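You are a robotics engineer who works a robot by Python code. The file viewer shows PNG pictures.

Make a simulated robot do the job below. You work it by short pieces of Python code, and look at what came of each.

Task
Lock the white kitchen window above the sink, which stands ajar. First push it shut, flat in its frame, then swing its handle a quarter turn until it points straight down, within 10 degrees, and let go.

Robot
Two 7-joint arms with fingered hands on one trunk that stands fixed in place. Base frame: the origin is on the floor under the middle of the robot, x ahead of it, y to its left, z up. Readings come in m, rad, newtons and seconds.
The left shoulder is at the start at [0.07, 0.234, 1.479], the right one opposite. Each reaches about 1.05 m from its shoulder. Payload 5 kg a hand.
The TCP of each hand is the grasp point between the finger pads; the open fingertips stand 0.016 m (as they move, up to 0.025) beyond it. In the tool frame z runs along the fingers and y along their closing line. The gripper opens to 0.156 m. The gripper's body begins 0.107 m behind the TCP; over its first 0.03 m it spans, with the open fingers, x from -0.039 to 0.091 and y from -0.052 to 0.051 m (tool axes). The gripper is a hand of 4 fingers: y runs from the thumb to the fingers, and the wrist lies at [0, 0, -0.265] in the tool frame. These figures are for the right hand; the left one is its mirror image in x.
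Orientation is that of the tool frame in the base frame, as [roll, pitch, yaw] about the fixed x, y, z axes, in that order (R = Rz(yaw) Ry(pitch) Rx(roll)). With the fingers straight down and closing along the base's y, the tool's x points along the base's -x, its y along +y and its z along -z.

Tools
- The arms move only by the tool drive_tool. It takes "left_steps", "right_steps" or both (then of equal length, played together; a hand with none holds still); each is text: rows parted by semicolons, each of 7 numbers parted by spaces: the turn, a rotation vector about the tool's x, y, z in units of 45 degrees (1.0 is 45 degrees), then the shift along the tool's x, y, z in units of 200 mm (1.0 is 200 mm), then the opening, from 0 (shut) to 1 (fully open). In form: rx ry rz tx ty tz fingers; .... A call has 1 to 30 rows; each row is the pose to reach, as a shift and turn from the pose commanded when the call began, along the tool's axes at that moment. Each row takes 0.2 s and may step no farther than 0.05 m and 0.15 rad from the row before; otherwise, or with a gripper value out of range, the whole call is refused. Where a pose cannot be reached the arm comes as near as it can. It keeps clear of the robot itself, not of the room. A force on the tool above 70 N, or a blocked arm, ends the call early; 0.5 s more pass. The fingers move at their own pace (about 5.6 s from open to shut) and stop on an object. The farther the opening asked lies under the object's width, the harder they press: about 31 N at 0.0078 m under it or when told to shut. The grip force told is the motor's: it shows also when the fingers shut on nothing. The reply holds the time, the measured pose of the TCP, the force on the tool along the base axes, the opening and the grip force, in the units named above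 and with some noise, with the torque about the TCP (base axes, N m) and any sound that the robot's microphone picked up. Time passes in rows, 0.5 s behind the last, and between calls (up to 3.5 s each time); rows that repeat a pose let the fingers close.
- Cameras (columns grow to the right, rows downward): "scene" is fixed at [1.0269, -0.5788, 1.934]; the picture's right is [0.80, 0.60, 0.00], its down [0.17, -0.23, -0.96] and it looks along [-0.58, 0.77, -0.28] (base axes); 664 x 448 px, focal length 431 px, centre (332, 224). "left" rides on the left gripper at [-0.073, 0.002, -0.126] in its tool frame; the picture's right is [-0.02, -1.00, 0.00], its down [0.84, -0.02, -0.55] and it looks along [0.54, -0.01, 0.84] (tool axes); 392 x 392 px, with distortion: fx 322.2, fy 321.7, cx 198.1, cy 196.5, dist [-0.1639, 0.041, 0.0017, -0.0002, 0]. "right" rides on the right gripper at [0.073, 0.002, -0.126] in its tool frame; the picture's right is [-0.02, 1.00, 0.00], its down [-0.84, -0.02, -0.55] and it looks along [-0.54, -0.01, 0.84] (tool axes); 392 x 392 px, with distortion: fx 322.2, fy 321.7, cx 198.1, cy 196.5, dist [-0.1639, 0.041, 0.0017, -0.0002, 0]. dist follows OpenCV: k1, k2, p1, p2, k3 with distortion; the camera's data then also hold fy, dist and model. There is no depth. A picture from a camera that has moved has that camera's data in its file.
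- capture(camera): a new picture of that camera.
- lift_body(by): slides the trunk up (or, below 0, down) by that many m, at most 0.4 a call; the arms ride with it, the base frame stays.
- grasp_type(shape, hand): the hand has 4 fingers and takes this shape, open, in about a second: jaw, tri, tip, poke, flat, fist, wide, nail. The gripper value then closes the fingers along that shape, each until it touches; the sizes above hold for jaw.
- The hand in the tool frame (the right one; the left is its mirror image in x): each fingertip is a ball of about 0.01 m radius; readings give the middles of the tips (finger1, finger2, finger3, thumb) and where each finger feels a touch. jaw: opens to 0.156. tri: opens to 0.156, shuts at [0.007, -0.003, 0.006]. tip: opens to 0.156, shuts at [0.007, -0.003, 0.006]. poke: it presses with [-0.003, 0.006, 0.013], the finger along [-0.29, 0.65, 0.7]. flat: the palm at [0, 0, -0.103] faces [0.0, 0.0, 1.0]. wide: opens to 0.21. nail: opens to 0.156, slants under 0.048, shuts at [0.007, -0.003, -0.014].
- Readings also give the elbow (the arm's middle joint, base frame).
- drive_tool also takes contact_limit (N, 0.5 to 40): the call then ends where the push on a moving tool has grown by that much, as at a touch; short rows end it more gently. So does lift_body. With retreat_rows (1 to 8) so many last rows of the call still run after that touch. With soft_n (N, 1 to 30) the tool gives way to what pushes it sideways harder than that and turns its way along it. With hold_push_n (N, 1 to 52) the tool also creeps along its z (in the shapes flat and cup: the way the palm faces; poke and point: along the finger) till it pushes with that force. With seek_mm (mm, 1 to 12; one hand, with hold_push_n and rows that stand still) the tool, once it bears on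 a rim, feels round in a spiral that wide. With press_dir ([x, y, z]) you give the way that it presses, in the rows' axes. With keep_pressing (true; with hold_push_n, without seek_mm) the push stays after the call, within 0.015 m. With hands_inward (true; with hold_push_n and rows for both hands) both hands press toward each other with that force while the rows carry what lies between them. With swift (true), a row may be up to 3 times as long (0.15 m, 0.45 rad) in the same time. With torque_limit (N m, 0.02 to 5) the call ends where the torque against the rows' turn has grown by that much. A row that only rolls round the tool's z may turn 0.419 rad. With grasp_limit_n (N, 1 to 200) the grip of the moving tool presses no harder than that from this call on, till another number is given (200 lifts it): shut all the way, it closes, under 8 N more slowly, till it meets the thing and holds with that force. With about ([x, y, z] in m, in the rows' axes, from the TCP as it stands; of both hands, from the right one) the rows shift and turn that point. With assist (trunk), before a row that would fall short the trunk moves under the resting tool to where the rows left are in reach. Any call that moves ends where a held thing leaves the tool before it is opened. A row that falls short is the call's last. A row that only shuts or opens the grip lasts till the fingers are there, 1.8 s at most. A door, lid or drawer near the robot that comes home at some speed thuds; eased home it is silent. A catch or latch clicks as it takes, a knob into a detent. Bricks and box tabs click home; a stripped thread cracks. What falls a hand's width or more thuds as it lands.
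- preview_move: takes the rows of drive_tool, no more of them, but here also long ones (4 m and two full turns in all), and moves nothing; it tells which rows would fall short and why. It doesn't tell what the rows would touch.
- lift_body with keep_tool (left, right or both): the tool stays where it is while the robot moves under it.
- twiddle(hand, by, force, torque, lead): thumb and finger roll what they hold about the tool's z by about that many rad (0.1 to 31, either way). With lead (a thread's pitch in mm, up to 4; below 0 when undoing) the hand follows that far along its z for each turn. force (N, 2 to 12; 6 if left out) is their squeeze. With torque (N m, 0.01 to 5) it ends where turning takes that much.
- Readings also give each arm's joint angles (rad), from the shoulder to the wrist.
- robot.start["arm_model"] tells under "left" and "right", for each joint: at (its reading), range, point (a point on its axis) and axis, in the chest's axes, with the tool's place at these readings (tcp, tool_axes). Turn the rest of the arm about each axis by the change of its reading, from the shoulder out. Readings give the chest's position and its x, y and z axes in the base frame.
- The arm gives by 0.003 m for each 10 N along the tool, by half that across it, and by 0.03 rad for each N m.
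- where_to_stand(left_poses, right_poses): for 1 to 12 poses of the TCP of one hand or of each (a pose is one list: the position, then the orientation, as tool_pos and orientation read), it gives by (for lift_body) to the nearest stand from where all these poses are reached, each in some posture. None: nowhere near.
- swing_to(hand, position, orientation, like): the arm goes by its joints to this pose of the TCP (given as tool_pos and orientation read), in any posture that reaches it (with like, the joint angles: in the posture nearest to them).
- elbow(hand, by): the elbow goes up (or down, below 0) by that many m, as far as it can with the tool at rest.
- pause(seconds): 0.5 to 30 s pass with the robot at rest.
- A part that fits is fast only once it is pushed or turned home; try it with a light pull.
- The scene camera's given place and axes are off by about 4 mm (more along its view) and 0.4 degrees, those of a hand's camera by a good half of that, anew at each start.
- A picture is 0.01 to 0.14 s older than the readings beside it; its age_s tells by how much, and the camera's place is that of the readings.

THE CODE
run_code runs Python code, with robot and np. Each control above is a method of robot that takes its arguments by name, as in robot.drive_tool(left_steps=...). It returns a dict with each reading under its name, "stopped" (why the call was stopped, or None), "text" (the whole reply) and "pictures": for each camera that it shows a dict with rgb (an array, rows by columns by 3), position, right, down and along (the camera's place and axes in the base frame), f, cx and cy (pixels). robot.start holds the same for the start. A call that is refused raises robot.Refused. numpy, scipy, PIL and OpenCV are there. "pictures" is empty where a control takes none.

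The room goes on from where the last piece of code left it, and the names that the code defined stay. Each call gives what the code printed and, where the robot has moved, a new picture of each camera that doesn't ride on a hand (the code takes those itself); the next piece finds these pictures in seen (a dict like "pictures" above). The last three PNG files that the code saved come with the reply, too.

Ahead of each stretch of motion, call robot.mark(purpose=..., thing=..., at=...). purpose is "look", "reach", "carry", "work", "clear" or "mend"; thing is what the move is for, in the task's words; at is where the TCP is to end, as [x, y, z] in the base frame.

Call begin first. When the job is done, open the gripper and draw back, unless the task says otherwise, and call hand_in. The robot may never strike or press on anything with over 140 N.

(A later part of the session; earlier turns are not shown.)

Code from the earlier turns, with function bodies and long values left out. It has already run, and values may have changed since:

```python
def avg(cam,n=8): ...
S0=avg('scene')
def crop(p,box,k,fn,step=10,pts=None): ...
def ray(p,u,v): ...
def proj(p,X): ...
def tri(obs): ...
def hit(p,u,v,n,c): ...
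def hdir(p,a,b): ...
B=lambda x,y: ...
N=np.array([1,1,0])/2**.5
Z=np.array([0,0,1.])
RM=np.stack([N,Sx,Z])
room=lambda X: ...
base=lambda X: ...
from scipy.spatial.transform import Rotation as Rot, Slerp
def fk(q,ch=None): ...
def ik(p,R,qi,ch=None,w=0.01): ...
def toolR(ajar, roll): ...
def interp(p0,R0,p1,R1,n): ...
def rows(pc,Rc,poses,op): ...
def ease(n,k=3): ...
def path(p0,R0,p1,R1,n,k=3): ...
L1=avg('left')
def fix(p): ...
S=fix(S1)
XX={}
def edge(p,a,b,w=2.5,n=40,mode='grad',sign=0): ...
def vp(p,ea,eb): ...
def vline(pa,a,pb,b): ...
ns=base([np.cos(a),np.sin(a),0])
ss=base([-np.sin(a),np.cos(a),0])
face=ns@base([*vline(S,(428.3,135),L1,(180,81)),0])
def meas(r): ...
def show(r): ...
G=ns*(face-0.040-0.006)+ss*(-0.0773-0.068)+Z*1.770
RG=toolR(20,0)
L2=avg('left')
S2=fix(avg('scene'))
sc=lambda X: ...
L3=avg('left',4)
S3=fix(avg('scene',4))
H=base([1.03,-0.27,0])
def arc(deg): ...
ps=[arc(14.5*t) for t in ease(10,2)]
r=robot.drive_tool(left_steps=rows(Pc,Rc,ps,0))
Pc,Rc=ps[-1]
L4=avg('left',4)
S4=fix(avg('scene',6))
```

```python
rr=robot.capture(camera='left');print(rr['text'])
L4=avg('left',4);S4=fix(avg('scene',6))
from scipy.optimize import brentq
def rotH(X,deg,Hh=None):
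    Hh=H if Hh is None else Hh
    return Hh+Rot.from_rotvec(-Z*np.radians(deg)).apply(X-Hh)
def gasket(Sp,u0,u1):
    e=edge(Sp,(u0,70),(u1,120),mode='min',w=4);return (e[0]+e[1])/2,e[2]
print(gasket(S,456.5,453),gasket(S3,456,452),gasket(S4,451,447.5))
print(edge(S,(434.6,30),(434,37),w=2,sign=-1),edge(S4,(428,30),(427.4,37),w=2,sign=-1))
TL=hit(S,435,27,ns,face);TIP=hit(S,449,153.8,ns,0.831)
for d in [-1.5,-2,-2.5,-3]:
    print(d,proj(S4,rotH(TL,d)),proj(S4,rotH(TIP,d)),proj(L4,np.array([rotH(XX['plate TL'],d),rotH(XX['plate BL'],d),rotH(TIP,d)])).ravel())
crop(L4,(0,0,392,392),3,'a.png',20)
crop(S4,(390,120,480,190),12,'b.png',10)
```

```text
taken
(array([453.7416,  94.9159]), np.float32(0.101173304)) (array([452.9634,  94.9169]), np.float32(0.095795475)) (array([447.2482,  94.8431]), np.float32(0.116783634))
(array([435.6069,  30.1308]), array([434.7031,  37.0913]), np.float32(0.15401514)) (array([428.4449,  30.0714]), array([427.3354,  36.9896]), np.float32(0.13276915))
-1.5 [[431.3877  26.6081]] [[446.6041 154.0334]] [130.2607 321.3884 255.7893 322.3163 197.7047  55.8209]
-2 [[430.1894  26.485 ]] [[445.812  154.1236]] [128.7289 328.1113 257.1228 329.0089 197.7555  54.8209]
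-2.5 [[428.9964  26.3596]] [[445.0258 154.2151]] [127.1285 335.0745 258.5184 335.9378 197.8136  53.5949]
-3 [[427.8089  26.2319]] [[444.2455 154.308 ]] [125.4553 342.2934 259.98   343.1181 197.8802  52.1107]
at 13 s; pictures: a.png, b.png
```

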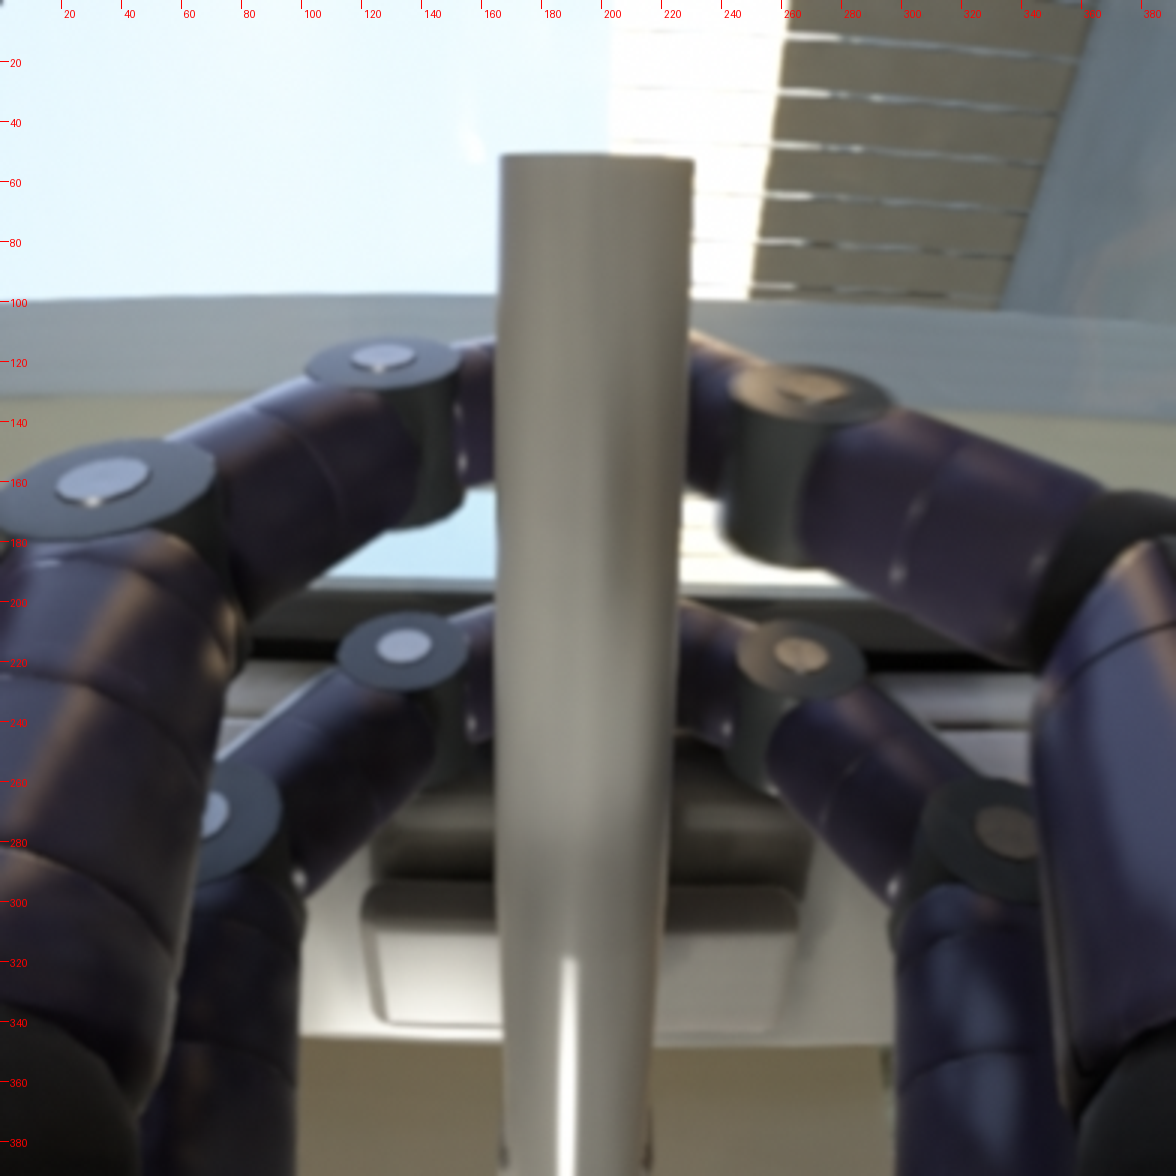

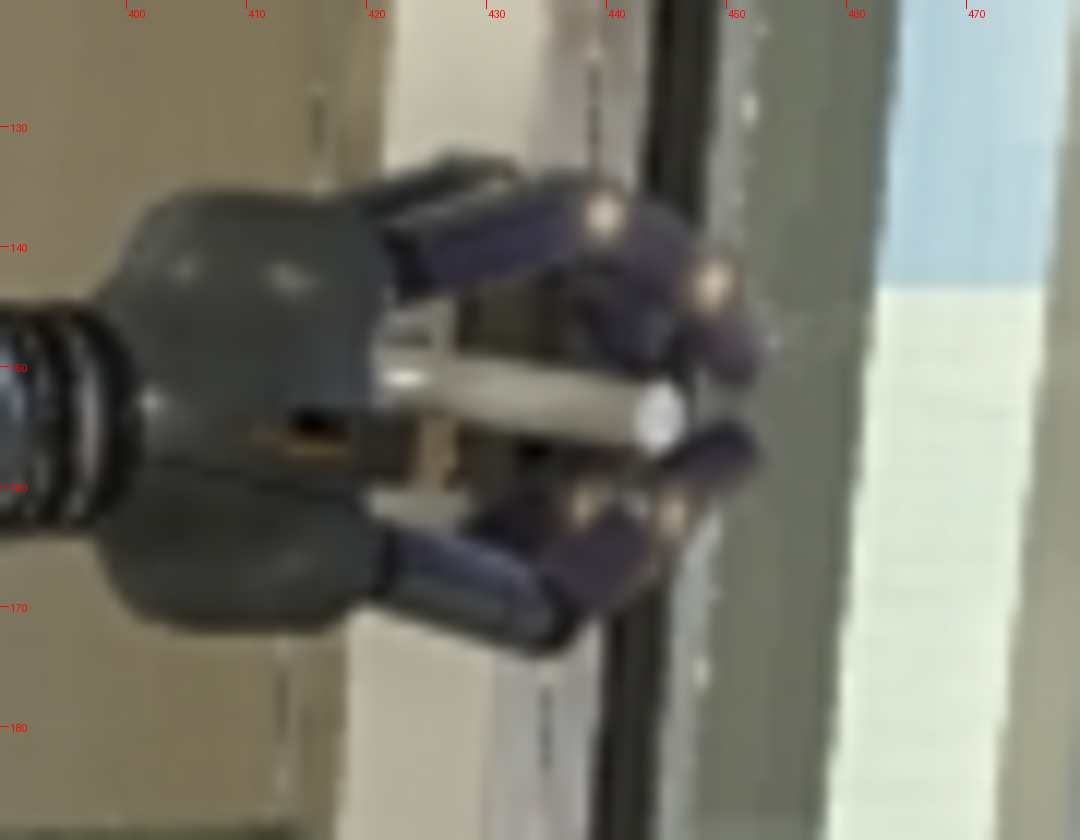

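```python
Pc,Rc=meas(r)
G=ns*0.8124+ss*(-0.0773-0.072)+Z*1.7703
Pm,Rm=arc(-2.85);Pm=Pm-Rm[:,2]*0.005
print(Rc.T@(Pm-Pc))
fr=np.array([.03,.10,.19,.29,.41,.55,.70,.85,.95,1.0])
rv=Rot.from_matrix(Rc.T@Rm).as_rotvec()
d=Rc.T@(Pm-Pc)
ps=[(Pc+(Pm-Pc)*t-Rc[:,0]*0.004*np.sin(np.pi*min(1,t**.5)),Rc@Rot.from_rotvec(rv*t).as_matrix()) for t in fr]
ps.append(ps[-1])
OP=0.045
robot.mark(purpose='mend',thing='window handle',at=Pm.tolist())
r=robot.drive_tool(left_steps=rows(Pc,Rc,ps,[.2]*9+[.15,OP]))
show(r);Pc,Rc=ps[-1];print(room(Pc))
L5=avg('left',4);S5=fix(avg('scene',6))
print(gasket(S5,451,447.5))
crop(L5,(0,0,392,392),3,'a.png',20)
crop(S5,(390,120,480,190),12,'b.png',10)
```

```text
[-0.0161  0.0018 -0.0776]
stopped None t 16.8
room pos [0.7904 0.1261 1.7699] ajar 23.02 x axis [-0.3911  0.9204 -0.003 ] z axis [ 0.9204  0.3911 -0.0012]
F room [-0.1  0.3  0.3] T room [0.02 0.01 0.  ]
left_tool_pos: [0.4697, 0.6481, 1.7699]
left_orientation: [1.572, 0.003, 2.758]
left_force: [-0.3, 0.1, 0.3]
left_torque: [0.01, 0.02, 0.0]
left_opening: 0.0069
left_grip_force: 0.1
left_shape: jaw
left_fingertips: [[-0.0221, 0.0094, 0.004], [0.0211, 0.0084, 0.0052], [0.0216, -0.0091, 0.0052], [-0.022, -0.0108, 0.0051]]
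left_joint angles: [1.265, -0.206, 0.604, 2.236, 2.185, 1.147, 2.587]
left_elbow: [0.4096, 0.1789, 1.4025]
left joints allow a turn about the tool's z of: [6.283, -0.524]
chest position: [0.0005, -0.0001, 1.4798]
[0.7899 0.1244 1.7703]
(array([447.322,  94.849]), np.float32(0.12749277))
at 17 s; pictures: scene, a.png, b.png
```

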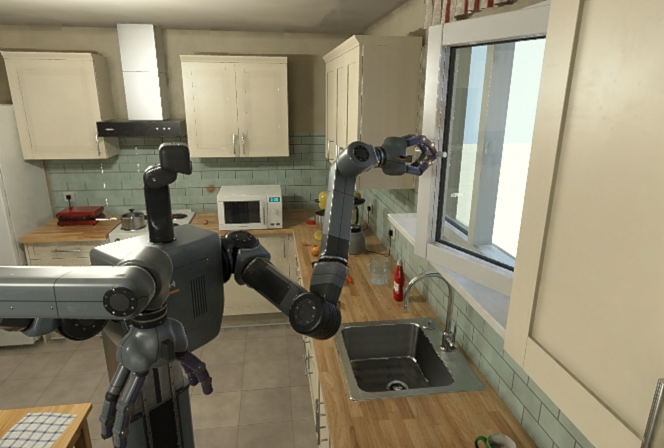

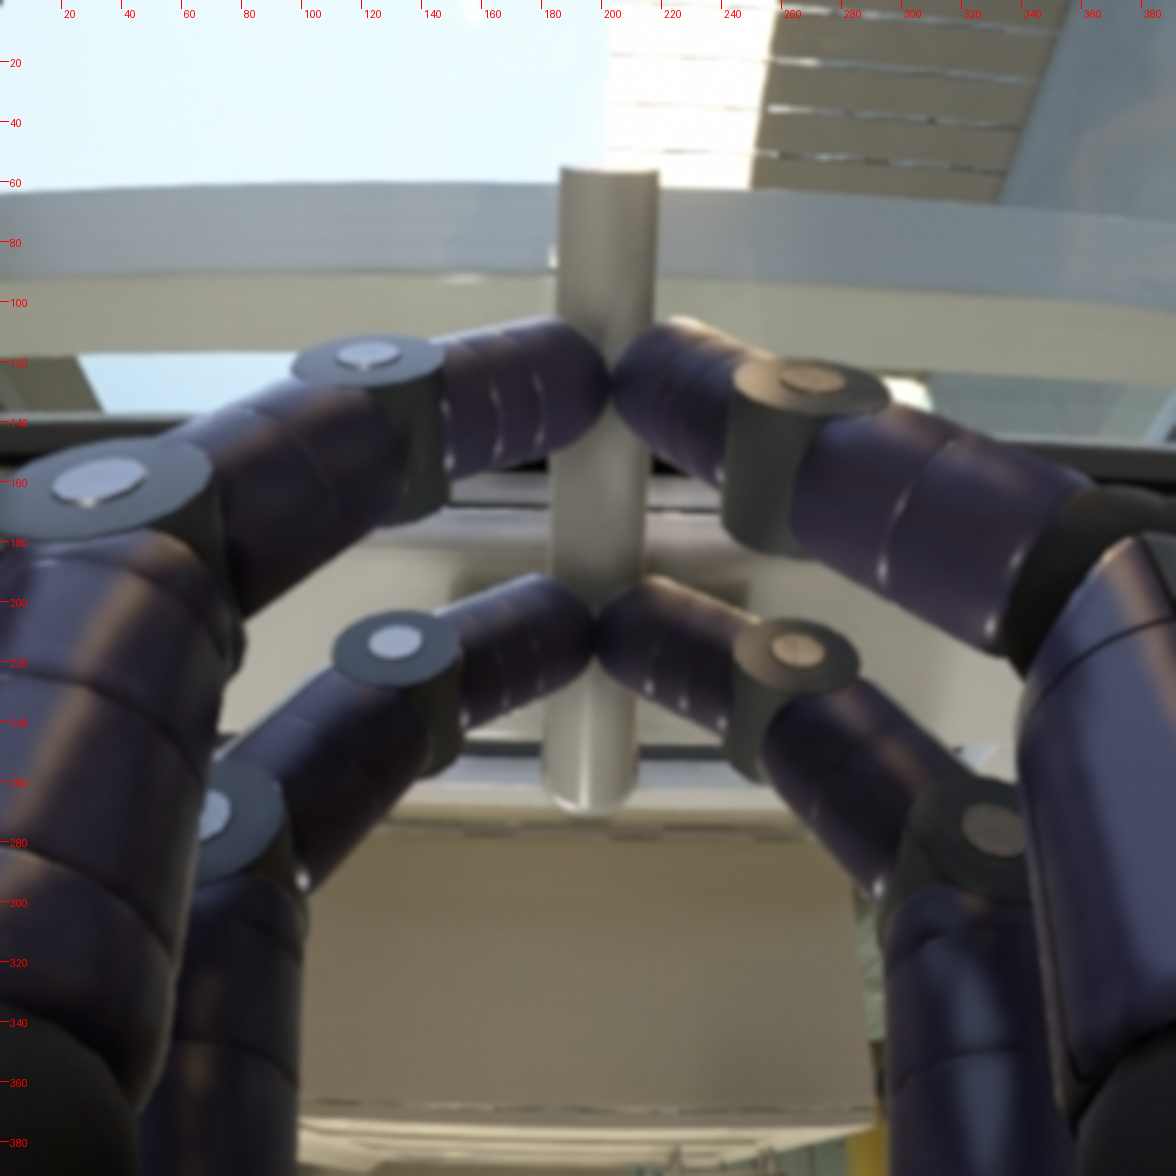

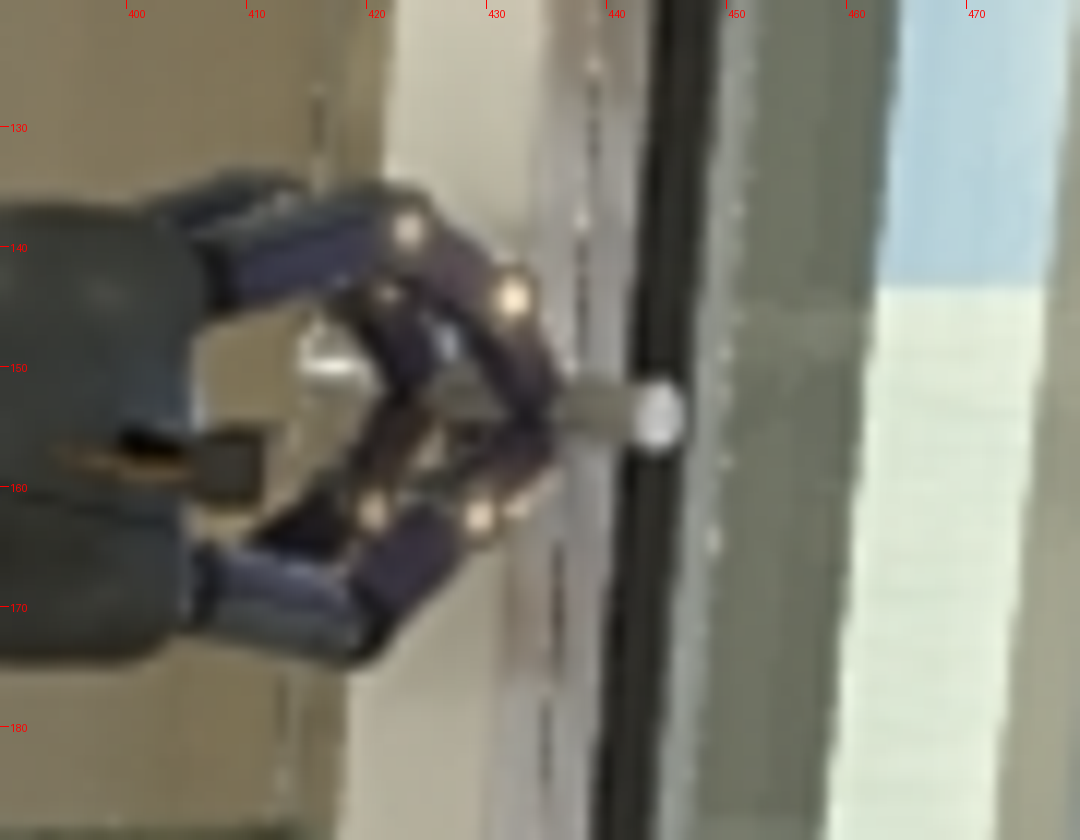

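```python
G=ns*0.8104+ss*(-0.0773-0.072)+Z*1.7701
robot.mark(purpose='work',thing='white kitchen window',at=arc(20)[0].tolist())
ps=[arc(-3.2+(14.5+3.2)*t) for t in ease(15,3)]
r=robot.drive_tool(left_steps=rows(Pc,Rc,ps,OP))
show(r);Pc,Rc=ps[-1];print(room(Pc))
L6=avg('left',4);S6=fix(avg('scene',6))
crop(L6,(0,0,392,392),3,'a.png',20)
crop(S6,(380,0,560,330),4,'b.png',20)
```

```text
stopped None t 20.2
room pos [0.9221 0.1793 1.7703] ajar 5.55 x axis [-0.0967  0.9953  0.    ] z axis [ 0.9953  0.0967 -0.0002]
F room [-1.2 -0.1  0. ] T room [-0.01 -0.01  0.  ]
left_tool_pos: [0.5252, 0.7788, 1.7703]
left_orientation: [1.571, 0.0, 2.453]
left_force: [-0.8, -0.9, 0.0]
left_torque: [0.0, -0.01, 0.0]
left_opening: 0.0076
left_grip_force: 0.1
left_shape: jaw
left_fingertips: [[-0.0219, 0.0127, 0.0058], [0.0223, 0.0136, 0.0055], [0.0222, -0.0146, 0.0067], [-0.0218, -0.0133, 0.0062]]
left_touch: [-, [0.022, 0.0068, 0.0116], [0.0227, -0.0072, 0.012], -]
left_joint angles: [1.456, 0.066, 0.922, 1.897, 2.716, 1.189, 2.292]
left_elbow: [0.4174, 0.2845, 1.4572]
left joints allow a turn about the tool's z of: [5.411, -1.396]
chest position: [-0.0003, -0.0007, 1.4784]
[0.9214 0.1784 1.7701]
at 20 s; pictures: scene, a.png, b.png
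```

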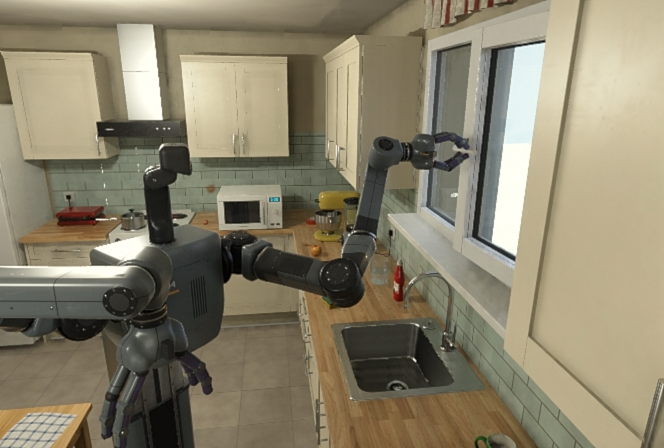

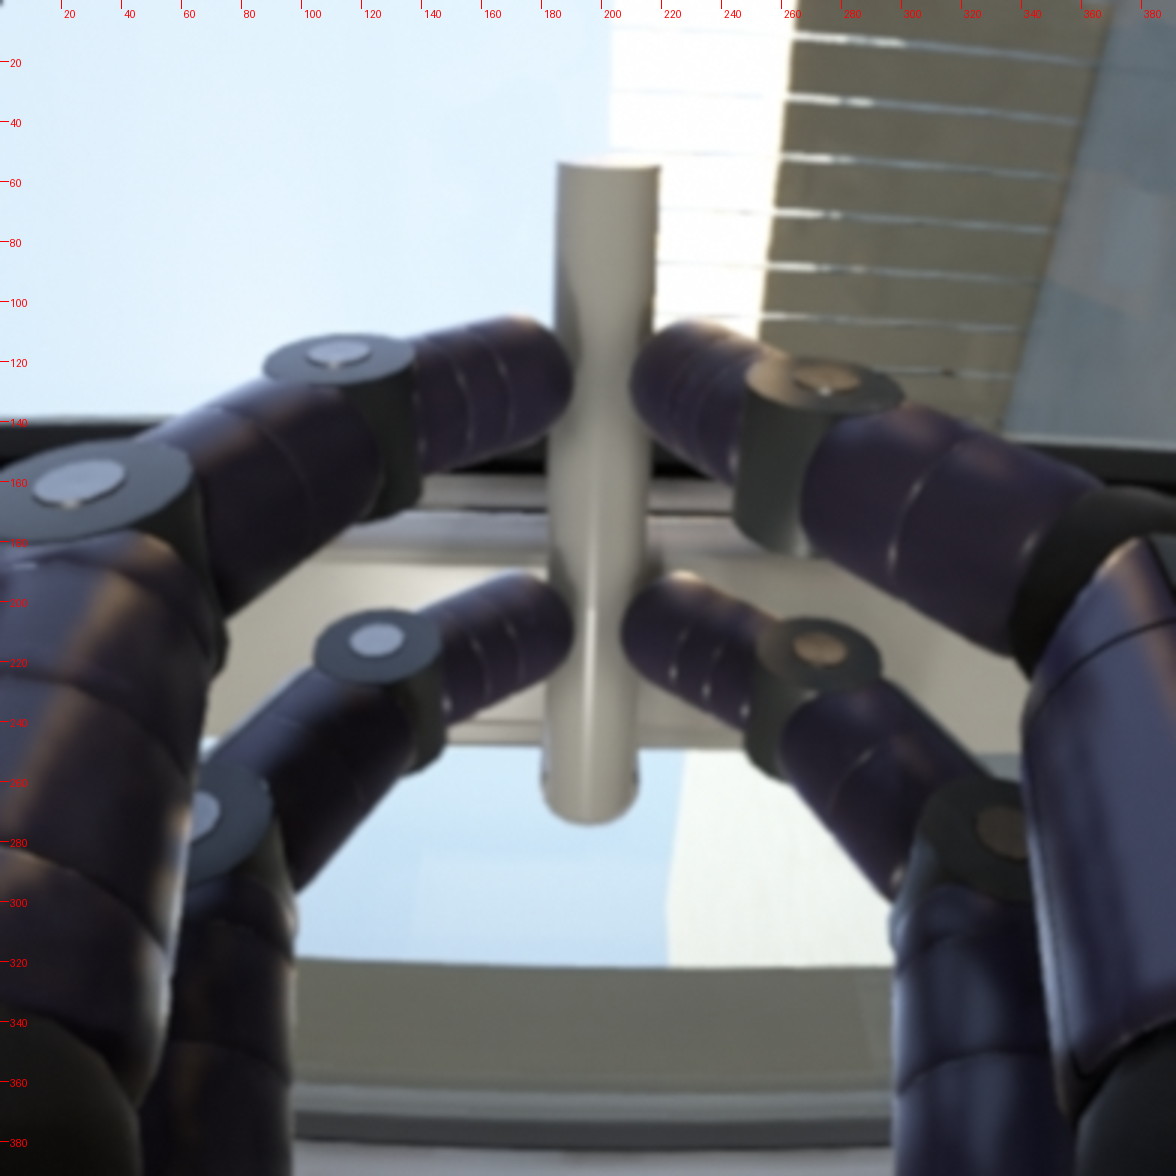

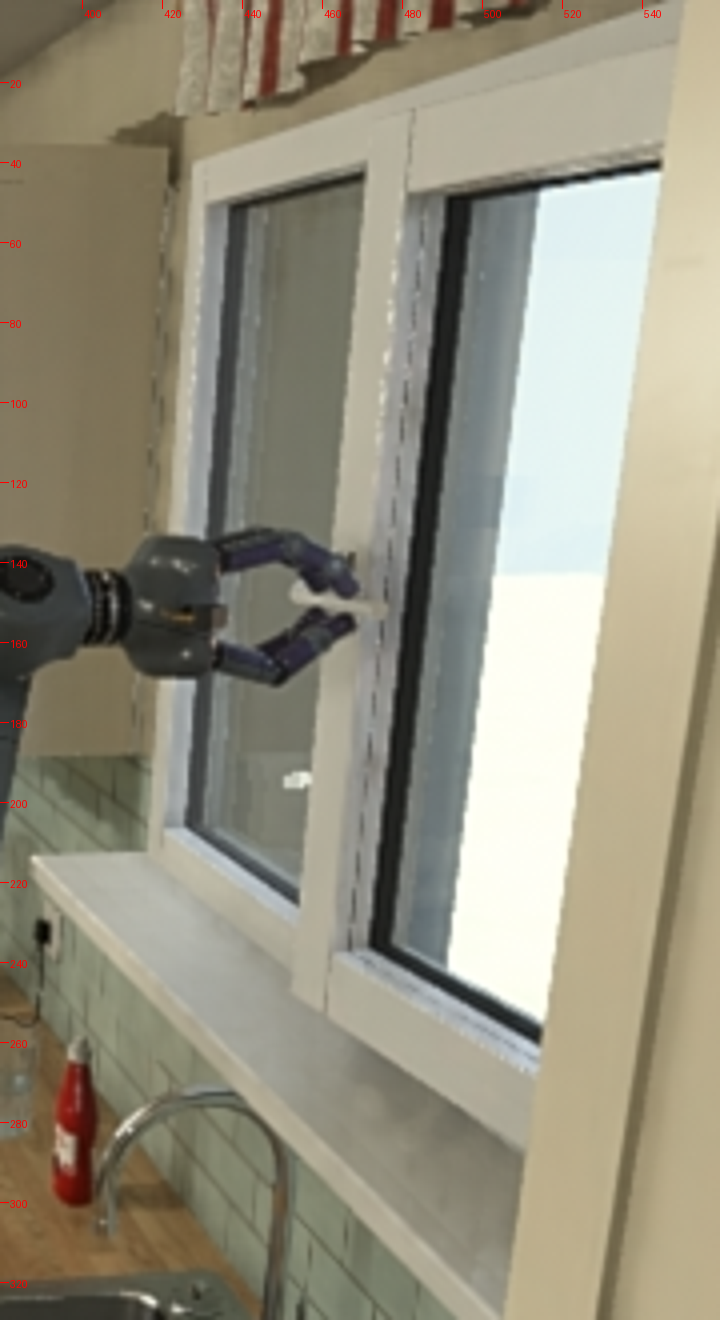

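```python
def sash_angle(Sp,b0,b1,t0,t1):
    e1=edge(Sp,b0,b1,mode='min',w=3);e2=edge(Sp,t0,t1,mode='min',w=3)
    return round(float(e1[2]),2),round(float(e2[2]),2),vp(Sp,e1,e2),hdir(Sp,e1[0],e1[1])[1],hdir(Sp,e2[0],e2[1])[1]
print('sash',sash_angle(S6,(478,238.5),(511,256.5),(498,47.5),(542,40.5)))
print('fixed',sash_angle(S6,(430,207),(452,222.5),(441,49.5),(468,43.5)))
for d in [14,14.5,15]:
    print(d,proj(S6,rotH(TL,d)),proj(S6,rotH(TIP,d)),proj(L6,np.array([rotH(XX['neck end'],d),rotH(TIP,d)])).ravel())
print(tri([(S6,452,147.6),(L6,196,274.5)]),room(tri([(S6,452,147.6),(L6,196,274.5)])[0]),room(rotH(XX['neck end'],14.5)))
```

```text
sash (0.06, 0.11, (array([ 0.7657, -0.6432, -0.0038]), np.float64(-40.02939221938992)), np.float64(139.5966264807369), np.float64(-38.72651605050424))
fixed (0.04, 0.06, (array([ 0.7075, -0.7067, -0.0076]), np.float64(-44.96738366236021)), np.float64(134.41139506399782), np.float64(-43.119253220023104))
14 [[471.113   29.3346]] [[473.8763 151.897 ]] [195.546  278.6658 201.34    58.4937]
14.5 [[472.4758  29.389 ]] [[474.8379 151.8486]] [195.5824 273.6669 201.244   58.0952]
15 [[473.8437  29.4414]] [[475.8042 151.8015]] [195.619  268.8022 201.1543  57.6436]
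(array([0.4753, 0.8309, 1.7702]), [array([0. , 0.1]), array([-0.4,  0.2])]) [0.9236 0.2515 1.7702] [0.9321 0.2614 1.7701]
at 20 s; pictures: none, as the robot has not moved
```

```python
robot.mark(purpose='work',thing='white kitchen window',at=arc(20)[0].tolist())
angs=[15,15.55,16.1,16.65,17.2,17.75,18.25,18.7,19.05,19.35,19.6,19.85,20.1,20.35,20.6,20.85,21.1,21.35]
ps=[(arc(a)[0],arc(min(a,20))[1]) for a in angs]
r=robot.drive_tool(left_steps=rows(Pc,Rc,ps,OP),contact_limit=10)
show(r)
L7=avg('left',4);S7=fix(avg('scene',6))
crop(L7,(0,0,392,392),3,'a.png',20)
crop(S7,(380,0,560,330),4,'b.png',20)
```

```text
stopped stopped in row 18 (left hand): the force on the tool changed by as much as was asked; the commanded pose now lies on the row's line, as far along as the tool got t 24.3
room pos [0.9659 0.1878 1.7708] ajar 0.22 x axis [-0.0038  1.     -0.005 ] z axis [1.     0.0038 0.0018]
F room [-4.1 -1.8 -1.9] T room [ 0.04  0.05 -0.02]
left_tool_pos: [0.5502, 0.8158, 1.7708]
left_orientation: [1.569, 0.005, 2.36]
left_force: [-1.6, -4.2, -1.9]
left_torque: [-0.01, 0.06, -0.02]
left_opening: 0.0075
left_grip_force: 0.0
left_shape: jaw
left_fingertips: [[-0.0219, 0.0142, 0.0061], [0.0215, 0.0135, 0.0074], [0.0222, -0.0146, 0.0067], [-0.0222, -0.0148, 0.0073]]
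left_touch: [[-0.022, 0.006, 0.0114], [0.0223, 0.007, 0.0109], [0.0222, -0.0082, 0.0115], [-0.0218, -0.0074, 0.0103]]
left_joint angles: [1.611, 0.08, 1.063, 1.742, 2.758, 1.14, 2.117]
left_elbow: [0.4133, 0.2885, 1.5096]
left joints allow a turn about the tool's z of: [5.236, -2.443]
chest position: [-0.0014, -0.0012, 1.4796]
stopped in row 18 (left hand): the force on the tool changed by as much as was asked; the commanded pose now lies on the row's line, as far along as the tool got
at 24 s; pictures: scene, a.png, b.png
```

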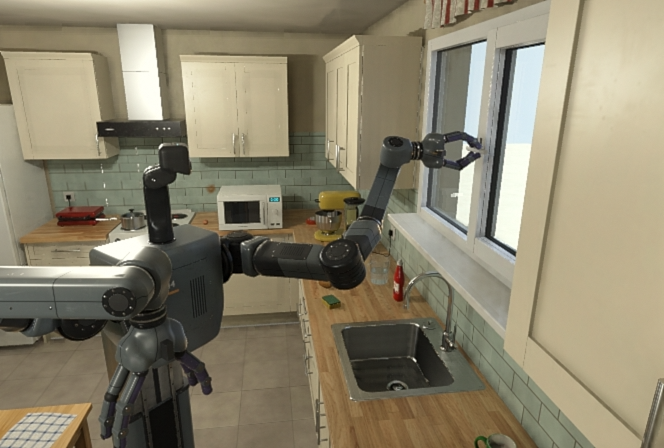

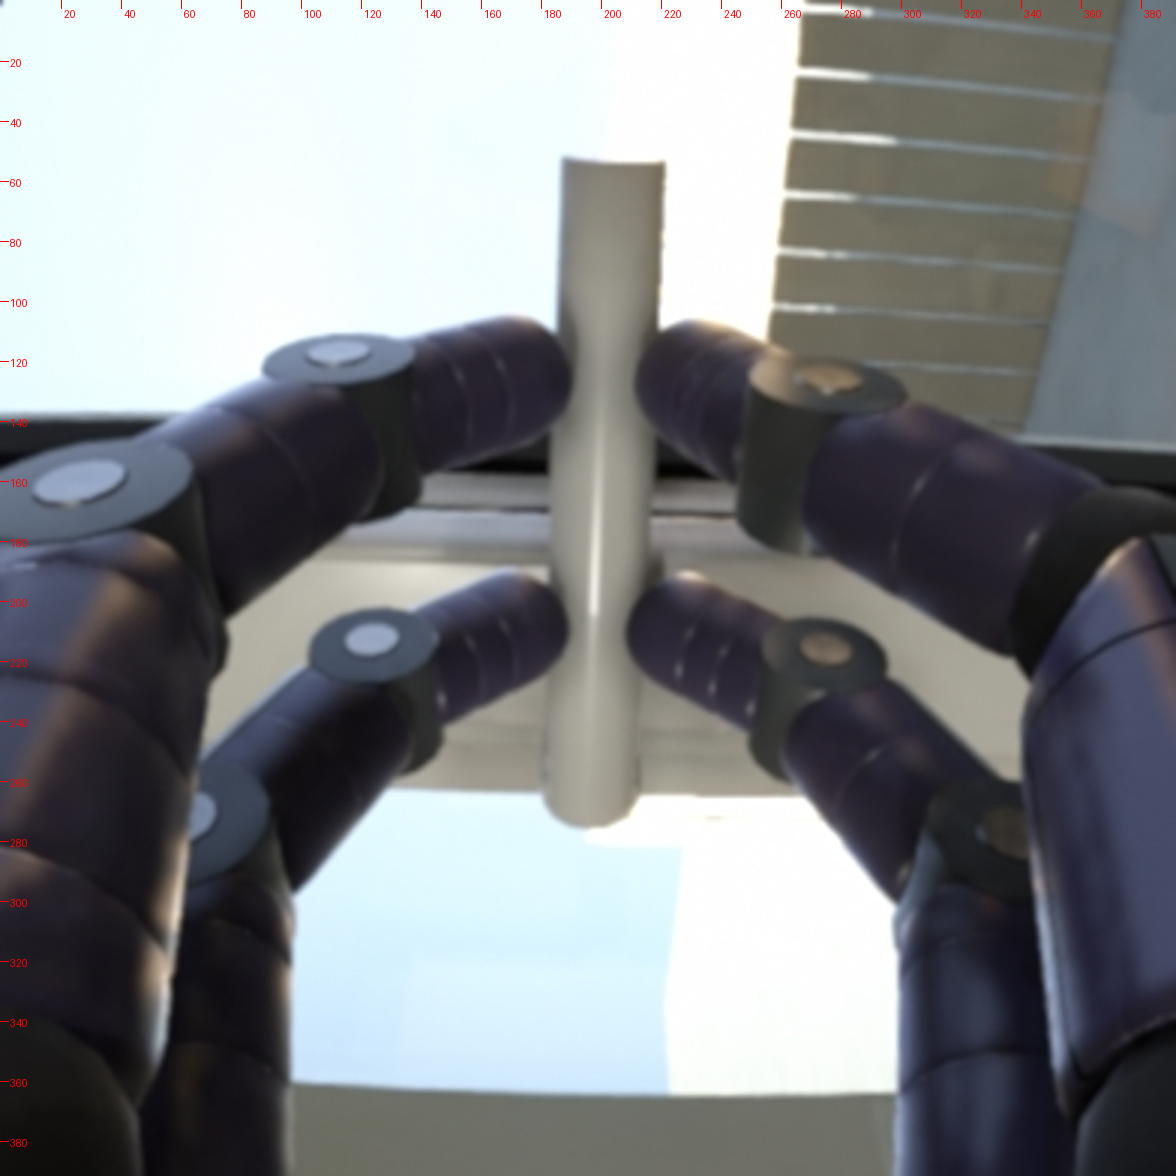

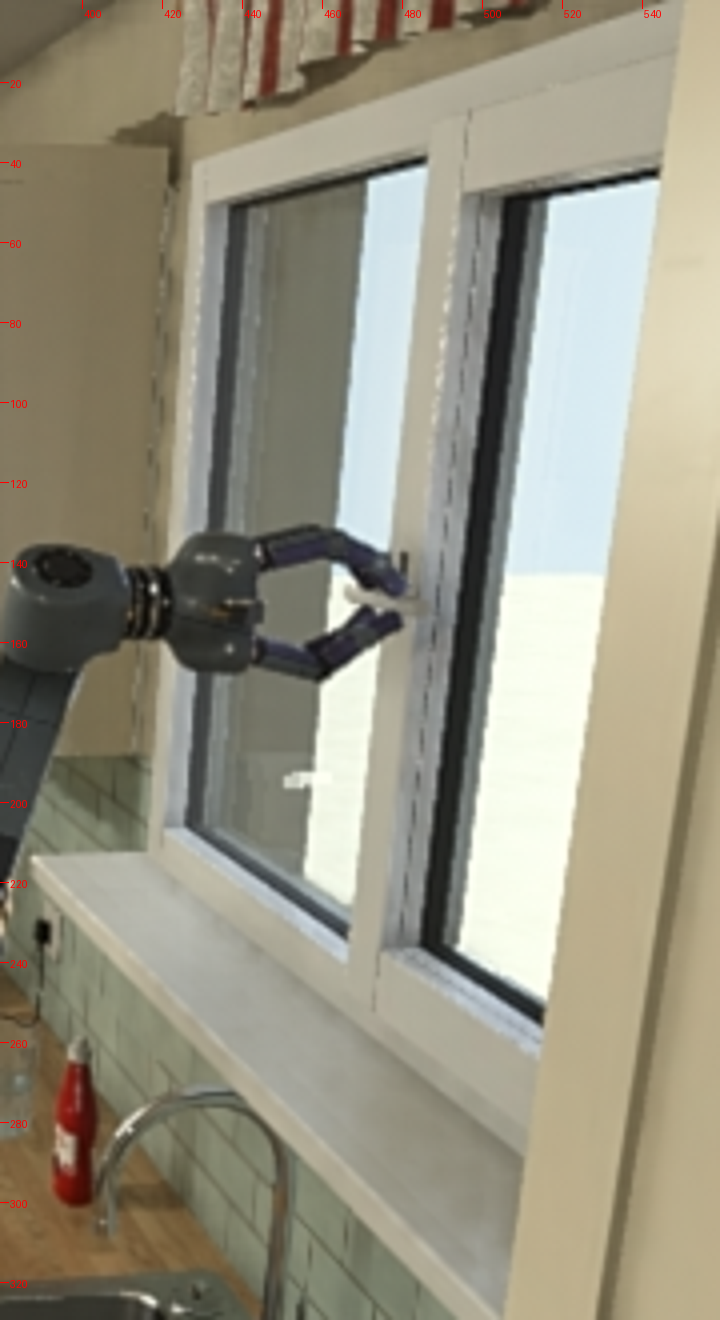

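```python
S7=fix(avg('scene',10));L7=avg('left',4)
print('sash',sash_angle(S7,(491,237.5),(512,252.3),(514,49),(542,43)))
print('fixed',sash_angle(S7,(430,207),(463,230),(441,49.5),(483,40.3)))
Pm,Rm=meas(r)
nz=Rm[:,2]
zl=0.0175
for nm,q,dz in [('neck end',(196.5,275),-0.003),('tip',(204,53),0),('neck side1',(180.5,260),0),('neck side2',(212.8,260),0)]:
    X=hit(L7,*q,nz,nz@Pm+zl+dz);print(nm,Rm.T@(X-Pm),room(X))
print(room(rotH(ns*.8312+ss*-.0773+Z*1.77,20.1)))
piv=np.array([0.072,-0.0008,0.018])
def turnposes(P,R,degs,pivw,ax):
    return [(pivw+Rot.from_rotvec(ax*np.radians(a)).apply(P-pivw),Rot.from_rotvec(ax*np.radians(a)).as_matrix()@R) for a in degs]
print(robot.preview_move(left_steps=rows(Pm,Rm,turnposes(Pm,Rm,np.linspace(6,90,15),Pm+Rm@piv,N),OP))['text'])
crop(S7,(440,200,530,300),10,'a.png',10)
```

```text
sash (0.06, 0.12, (array([ 0.7043, -0.7098, -0.0028]), np.float64(-45.22281450992116)), np.float64(134.5265874423565), np.float64(-44.35487659335459))
fixed (0.05, 0.09, (array([ 0.7052, -0.709 , -0.0046]), np.float64(-45.15453251081537)), np.float64(134.46447580634774), np.float64(-44.06471730980655))
neck end [ 0.0772 -0.0003  0.0145] [0.9801 0.2651 1.7702]
tip [-0.0525 -0.0006  0.0175] [0.9836 0.1354 1.7705]
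neck side1 [0.0674 0.0098 0.0175] [0.9831 0.2553 1.7803]
neck side2 [ 0.0669 -0.0101  0.0175] [0.9832 0.2547 1.7604]
[0.9866 0.2588 1.77  ]
every row is in reach
left fingertips at the last pose, as now bent (base frame): [[0.516, 0.863, 1.675], [0.516, 0.864, 1.719], [0.496, 0.883, 1.719], [0.497, 0.884, 1.675]]
at 24 s; pictures: scene, a.png
```

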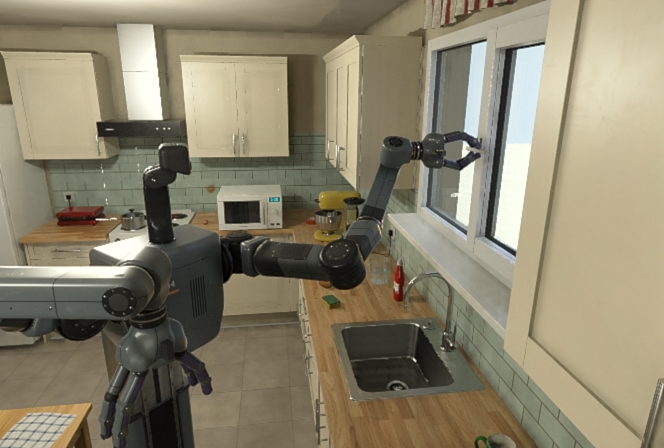

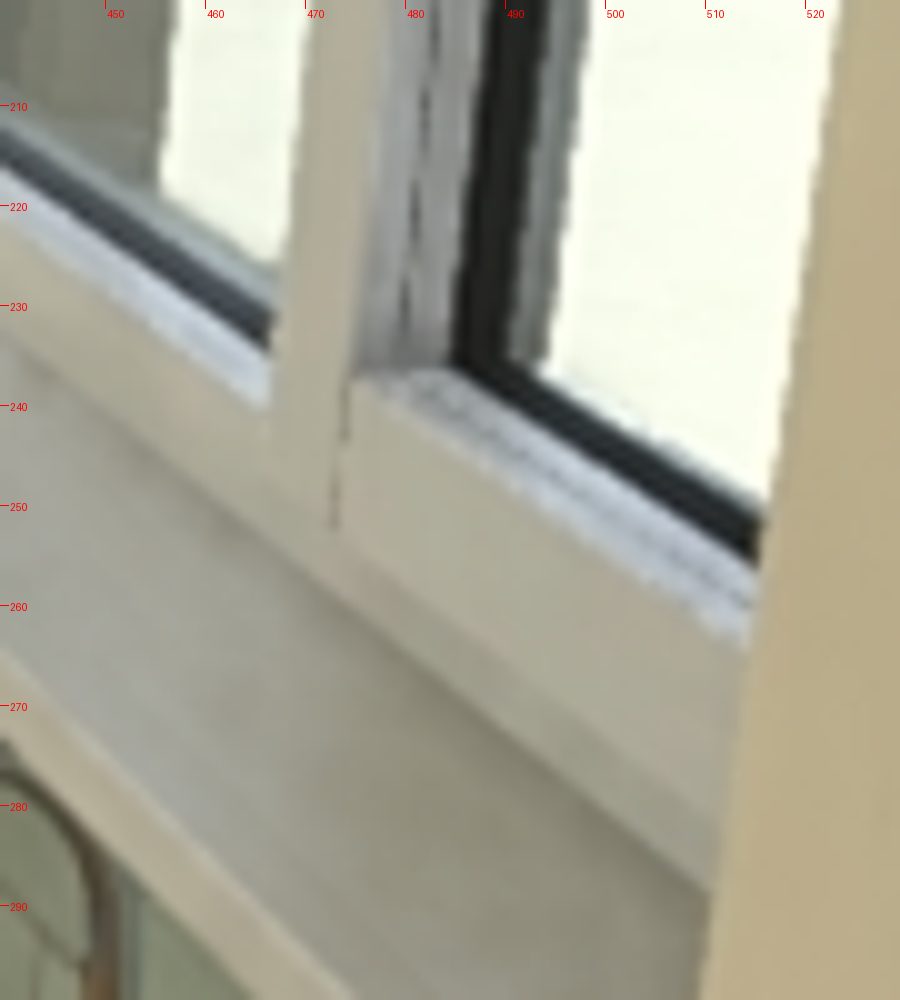

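```python
piv=np.array([0.0685,0.0,0.018]);PIV=Pm+Rm@piv
Pend=turnposes(Pm,Rm,[90],PIV,N)[0][0]
robot.mark(purpose='work',thing='window handle',at=Pend.tolist())
OP=0.025
degs=[0,2,6,12,18,24,30]
r=robot.drive_tool(left_steps='; '.join('0 0 %.4f 0 0 0 %.3f'%(d/45,OP) for d in degs),about=piv.tolist(),hold_push_n=15,keep_pressing=True)
show(r)
L8=avg('left',3);S8=fix(avg('scene',6))
crop(L8,(0,0,392,392),3,'a.png',20)
crop(S8,(420,110,520,200),10,'b.png',10)
```

```text
stopped stopped in row 6 (left hand): the held thing left the tool; the commanded pose is now the measured one t 26.6
room pos [0.9644 0.1925 1.7679] ajar -0.16 x axis [-0.0047  0.9716  0.2367] z axis [ 0.9995 -0.0027  0.0309]
F room [-7.4  0.8  6.3] T room [-0.35 -0.15 -0.11]
left_tool_pos: [0.5458, 0.818, 1.7679]
left_orientation: [1.539, -0.239, 2.361]
left_force: [-5.8, -4.6, 6.3]
left_torque: [-0.14, -0.35, -0.11]
left_opening: 0.007
left_grip_force: 5.2
left_shape: jaw
left_fingertips: [[-0.0218, 0.02, 0.0082], [0.022, 0.0101, 0.0042], [0.0222, -0.0146, 0.0067], [-0.0226, -0.0084, 0.0045]]
left_touch: [[-0.025, 0.0168, 0.0153], [0.0174, 0.0067, 0.0148], [0.0271, -0.0115, 0.0164], -]
left_joint angles: [1.538, 0.126, 1.042, 1.749, 2.85, 1.154, 1.902]
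left_elbow: [0.4152, 0.3065, 1.4844]
left joints allow a turn about the tool's z of: [4.887, -2.793]
chest position: [-0.0016, -0.0036, 1.4787]
stopped in row 6 (left hand): the held thing left the tool; the commanded pose is now the measured one
at 27 s; pictures: scene, a.png, b.png
```

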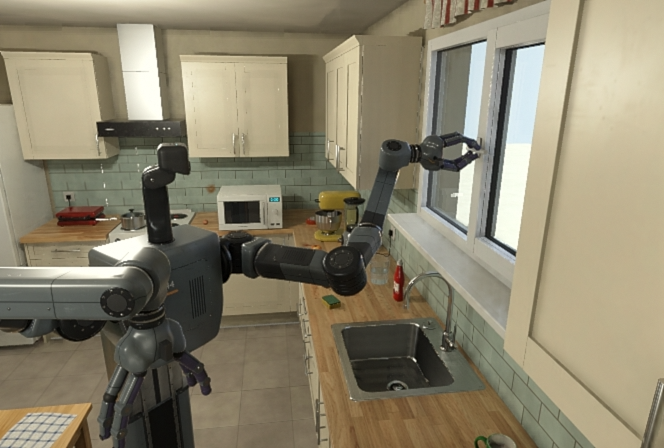

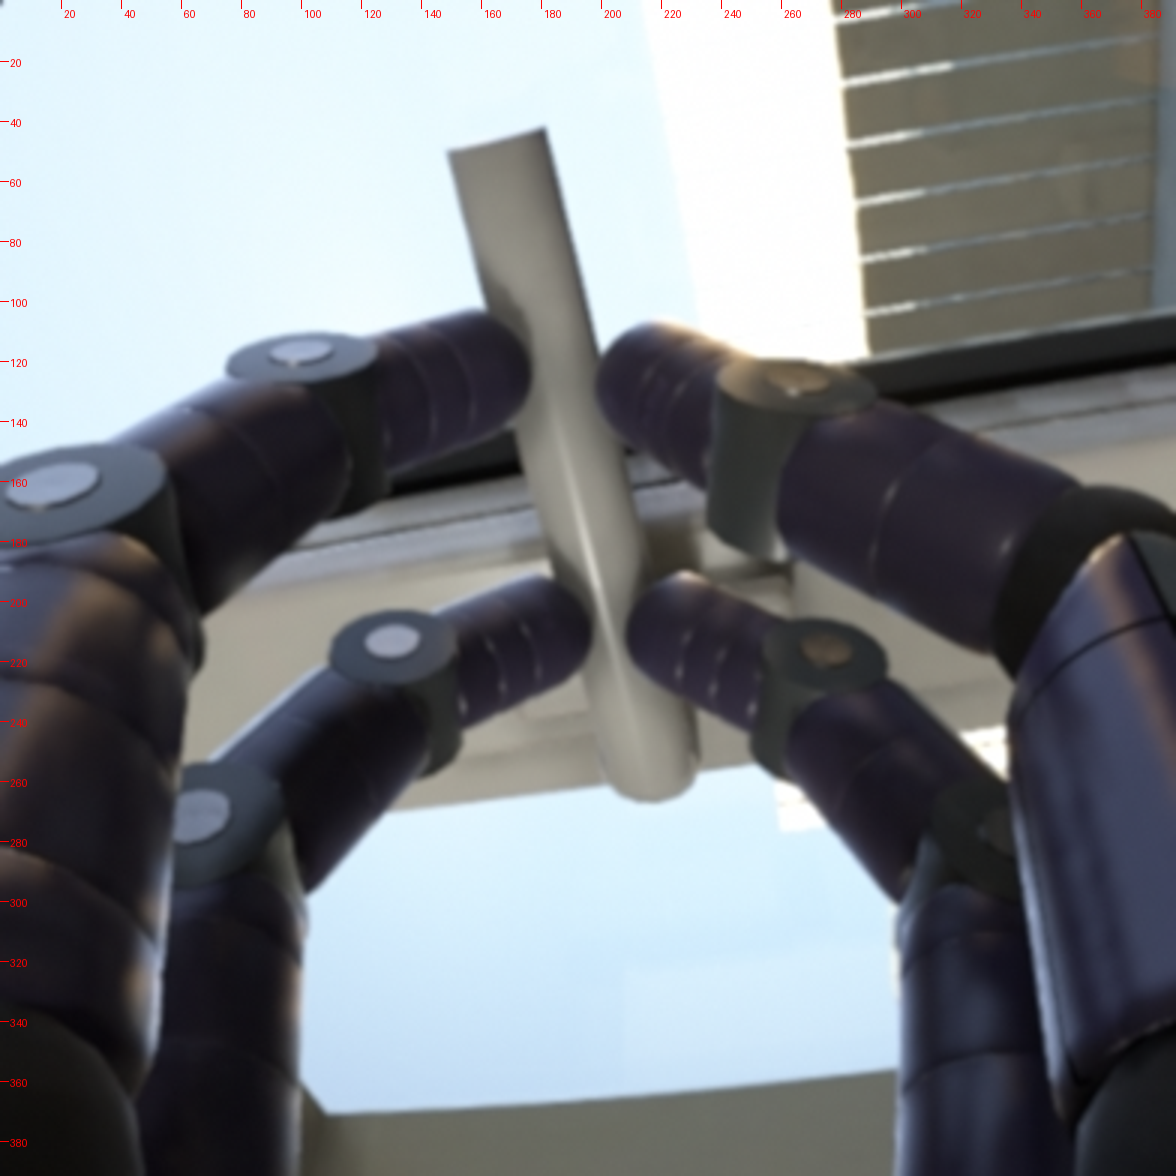

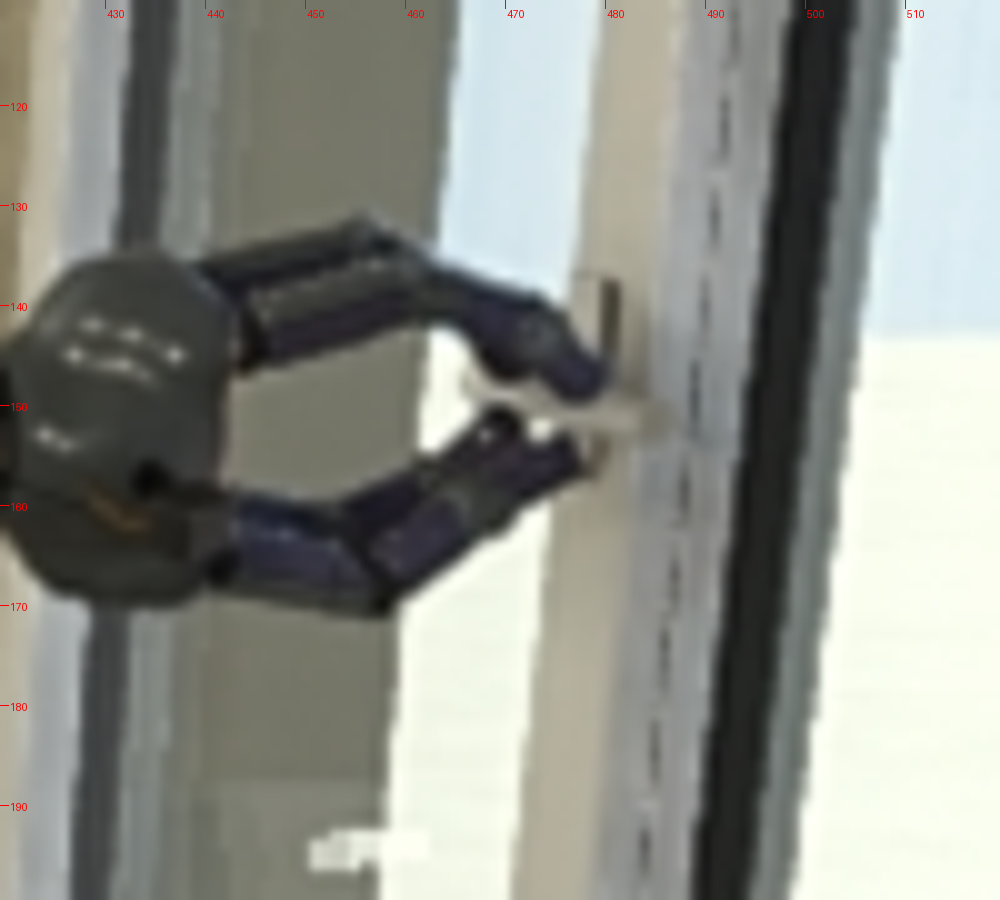

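```python
L8=avg('left',4);S8=fix(avg('scene',10))
def gk(Sp,u0=507.5,u1=493):
    e=edge(Sp,(u0,58),(u1,190),mode='min',w=4,n=80);return (e[0]+e[1])/2,e[2]
print('gasket',gk(S7),gk(S8),gk(S6,493,479))
print('sash',sash_angle(S8,(491,237.5),(512,252.3),(514,49),(542,43)))
for n_ in [0.9835,0.987]:
    a=room(hit(L8,165,45.5,N,n_));b=room(hit(L8,217.5,266.5,N,n_-.003));print(n_,a,b,np.degrees(np.arctan2(b[2]-a[2],b[1]-a[1])))
print(room(hit(L7,196.5,275,N,.9805)),room(hit(L7,204,53,N,.9835)))
q7=np.array([1.611, 0.08, 1.063, 1.742, 2.758, 1.14, 2.117]);q8=np.array(r['left_joint angles'])
for d in [10,14,18]:
    p,R=turnposes(Pm,Rm,[d],PIV,N)[0];q,e=ik(p,R,q8,np.array(r['chest position']));print(d,(q8-q).round(3))
print(room(fk(q8,np.array(r['chest position']))[0]),r['chest axes'])
# joint torques per N upward
J=np.array([(fk(q8+np.eye(7)[i]*1e-5)[0]-fk(q8)[0])/1e-5 for i in range(7)]);print((J@RM.T).round(3))
crop(L8,(0,0,392,392),3,'a.png',20)
crop(S0,(465,125,505,170),20,'b.png',10)
```

```text
gasket (array([498.3126, 123.7798]), np.float32(0.14919992)) (array([498.3324, 123.7821]), np.float32(0.14776465)) (array([484.7051, 123.8644]), np.float32(0.14834693))
sash (0.06, 0.12, (array([ 0.7032, -0.711 , -0.0031]), np.float64(-45.31589134169512)), np.float64(134.4076412064437), np.float64(-44.35487659335459))
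0.9835 [0.9835 0.1359 1.7699] [0.9805 0.266  1.7711] 0.5375297819494811
0.987 [0.987  0.1363 1.7704] [0.984  0.2695 1.7717] 0.5423217556682819
[0.9805 0.2655 1.7702] [0.9835 0.1354 1.7705]
10 [-0.019  0.021 -0.009  0.001  0.047  0.004 -0.068]
14 [ 0.008  0.008 -0.001 -0.004  0.026 -0.004 -0.013]
18 [ 0.013  0.011 -0.01  -0.01   0.018 -0.003  0.064]
[0.9632 0.1928 1.7644] [[1.0, 0.0002, 0.001], [-0.0002, 1.0, 0.0023], [-0.001, -0.0023, 1.0]]
[[-0.202  0.202  0.477]
 [-0.085  0.745  0.019]
 [ 0.172  0.25  -0.523]
 [-0.351  0.475  0.113]
 [-0.069 -0.107  0.217]
 [ 0.004 -0.223 -0.143]
 [-0.    -0.     0.   ]]
at 27 s; pictures: a.png, b.png
```

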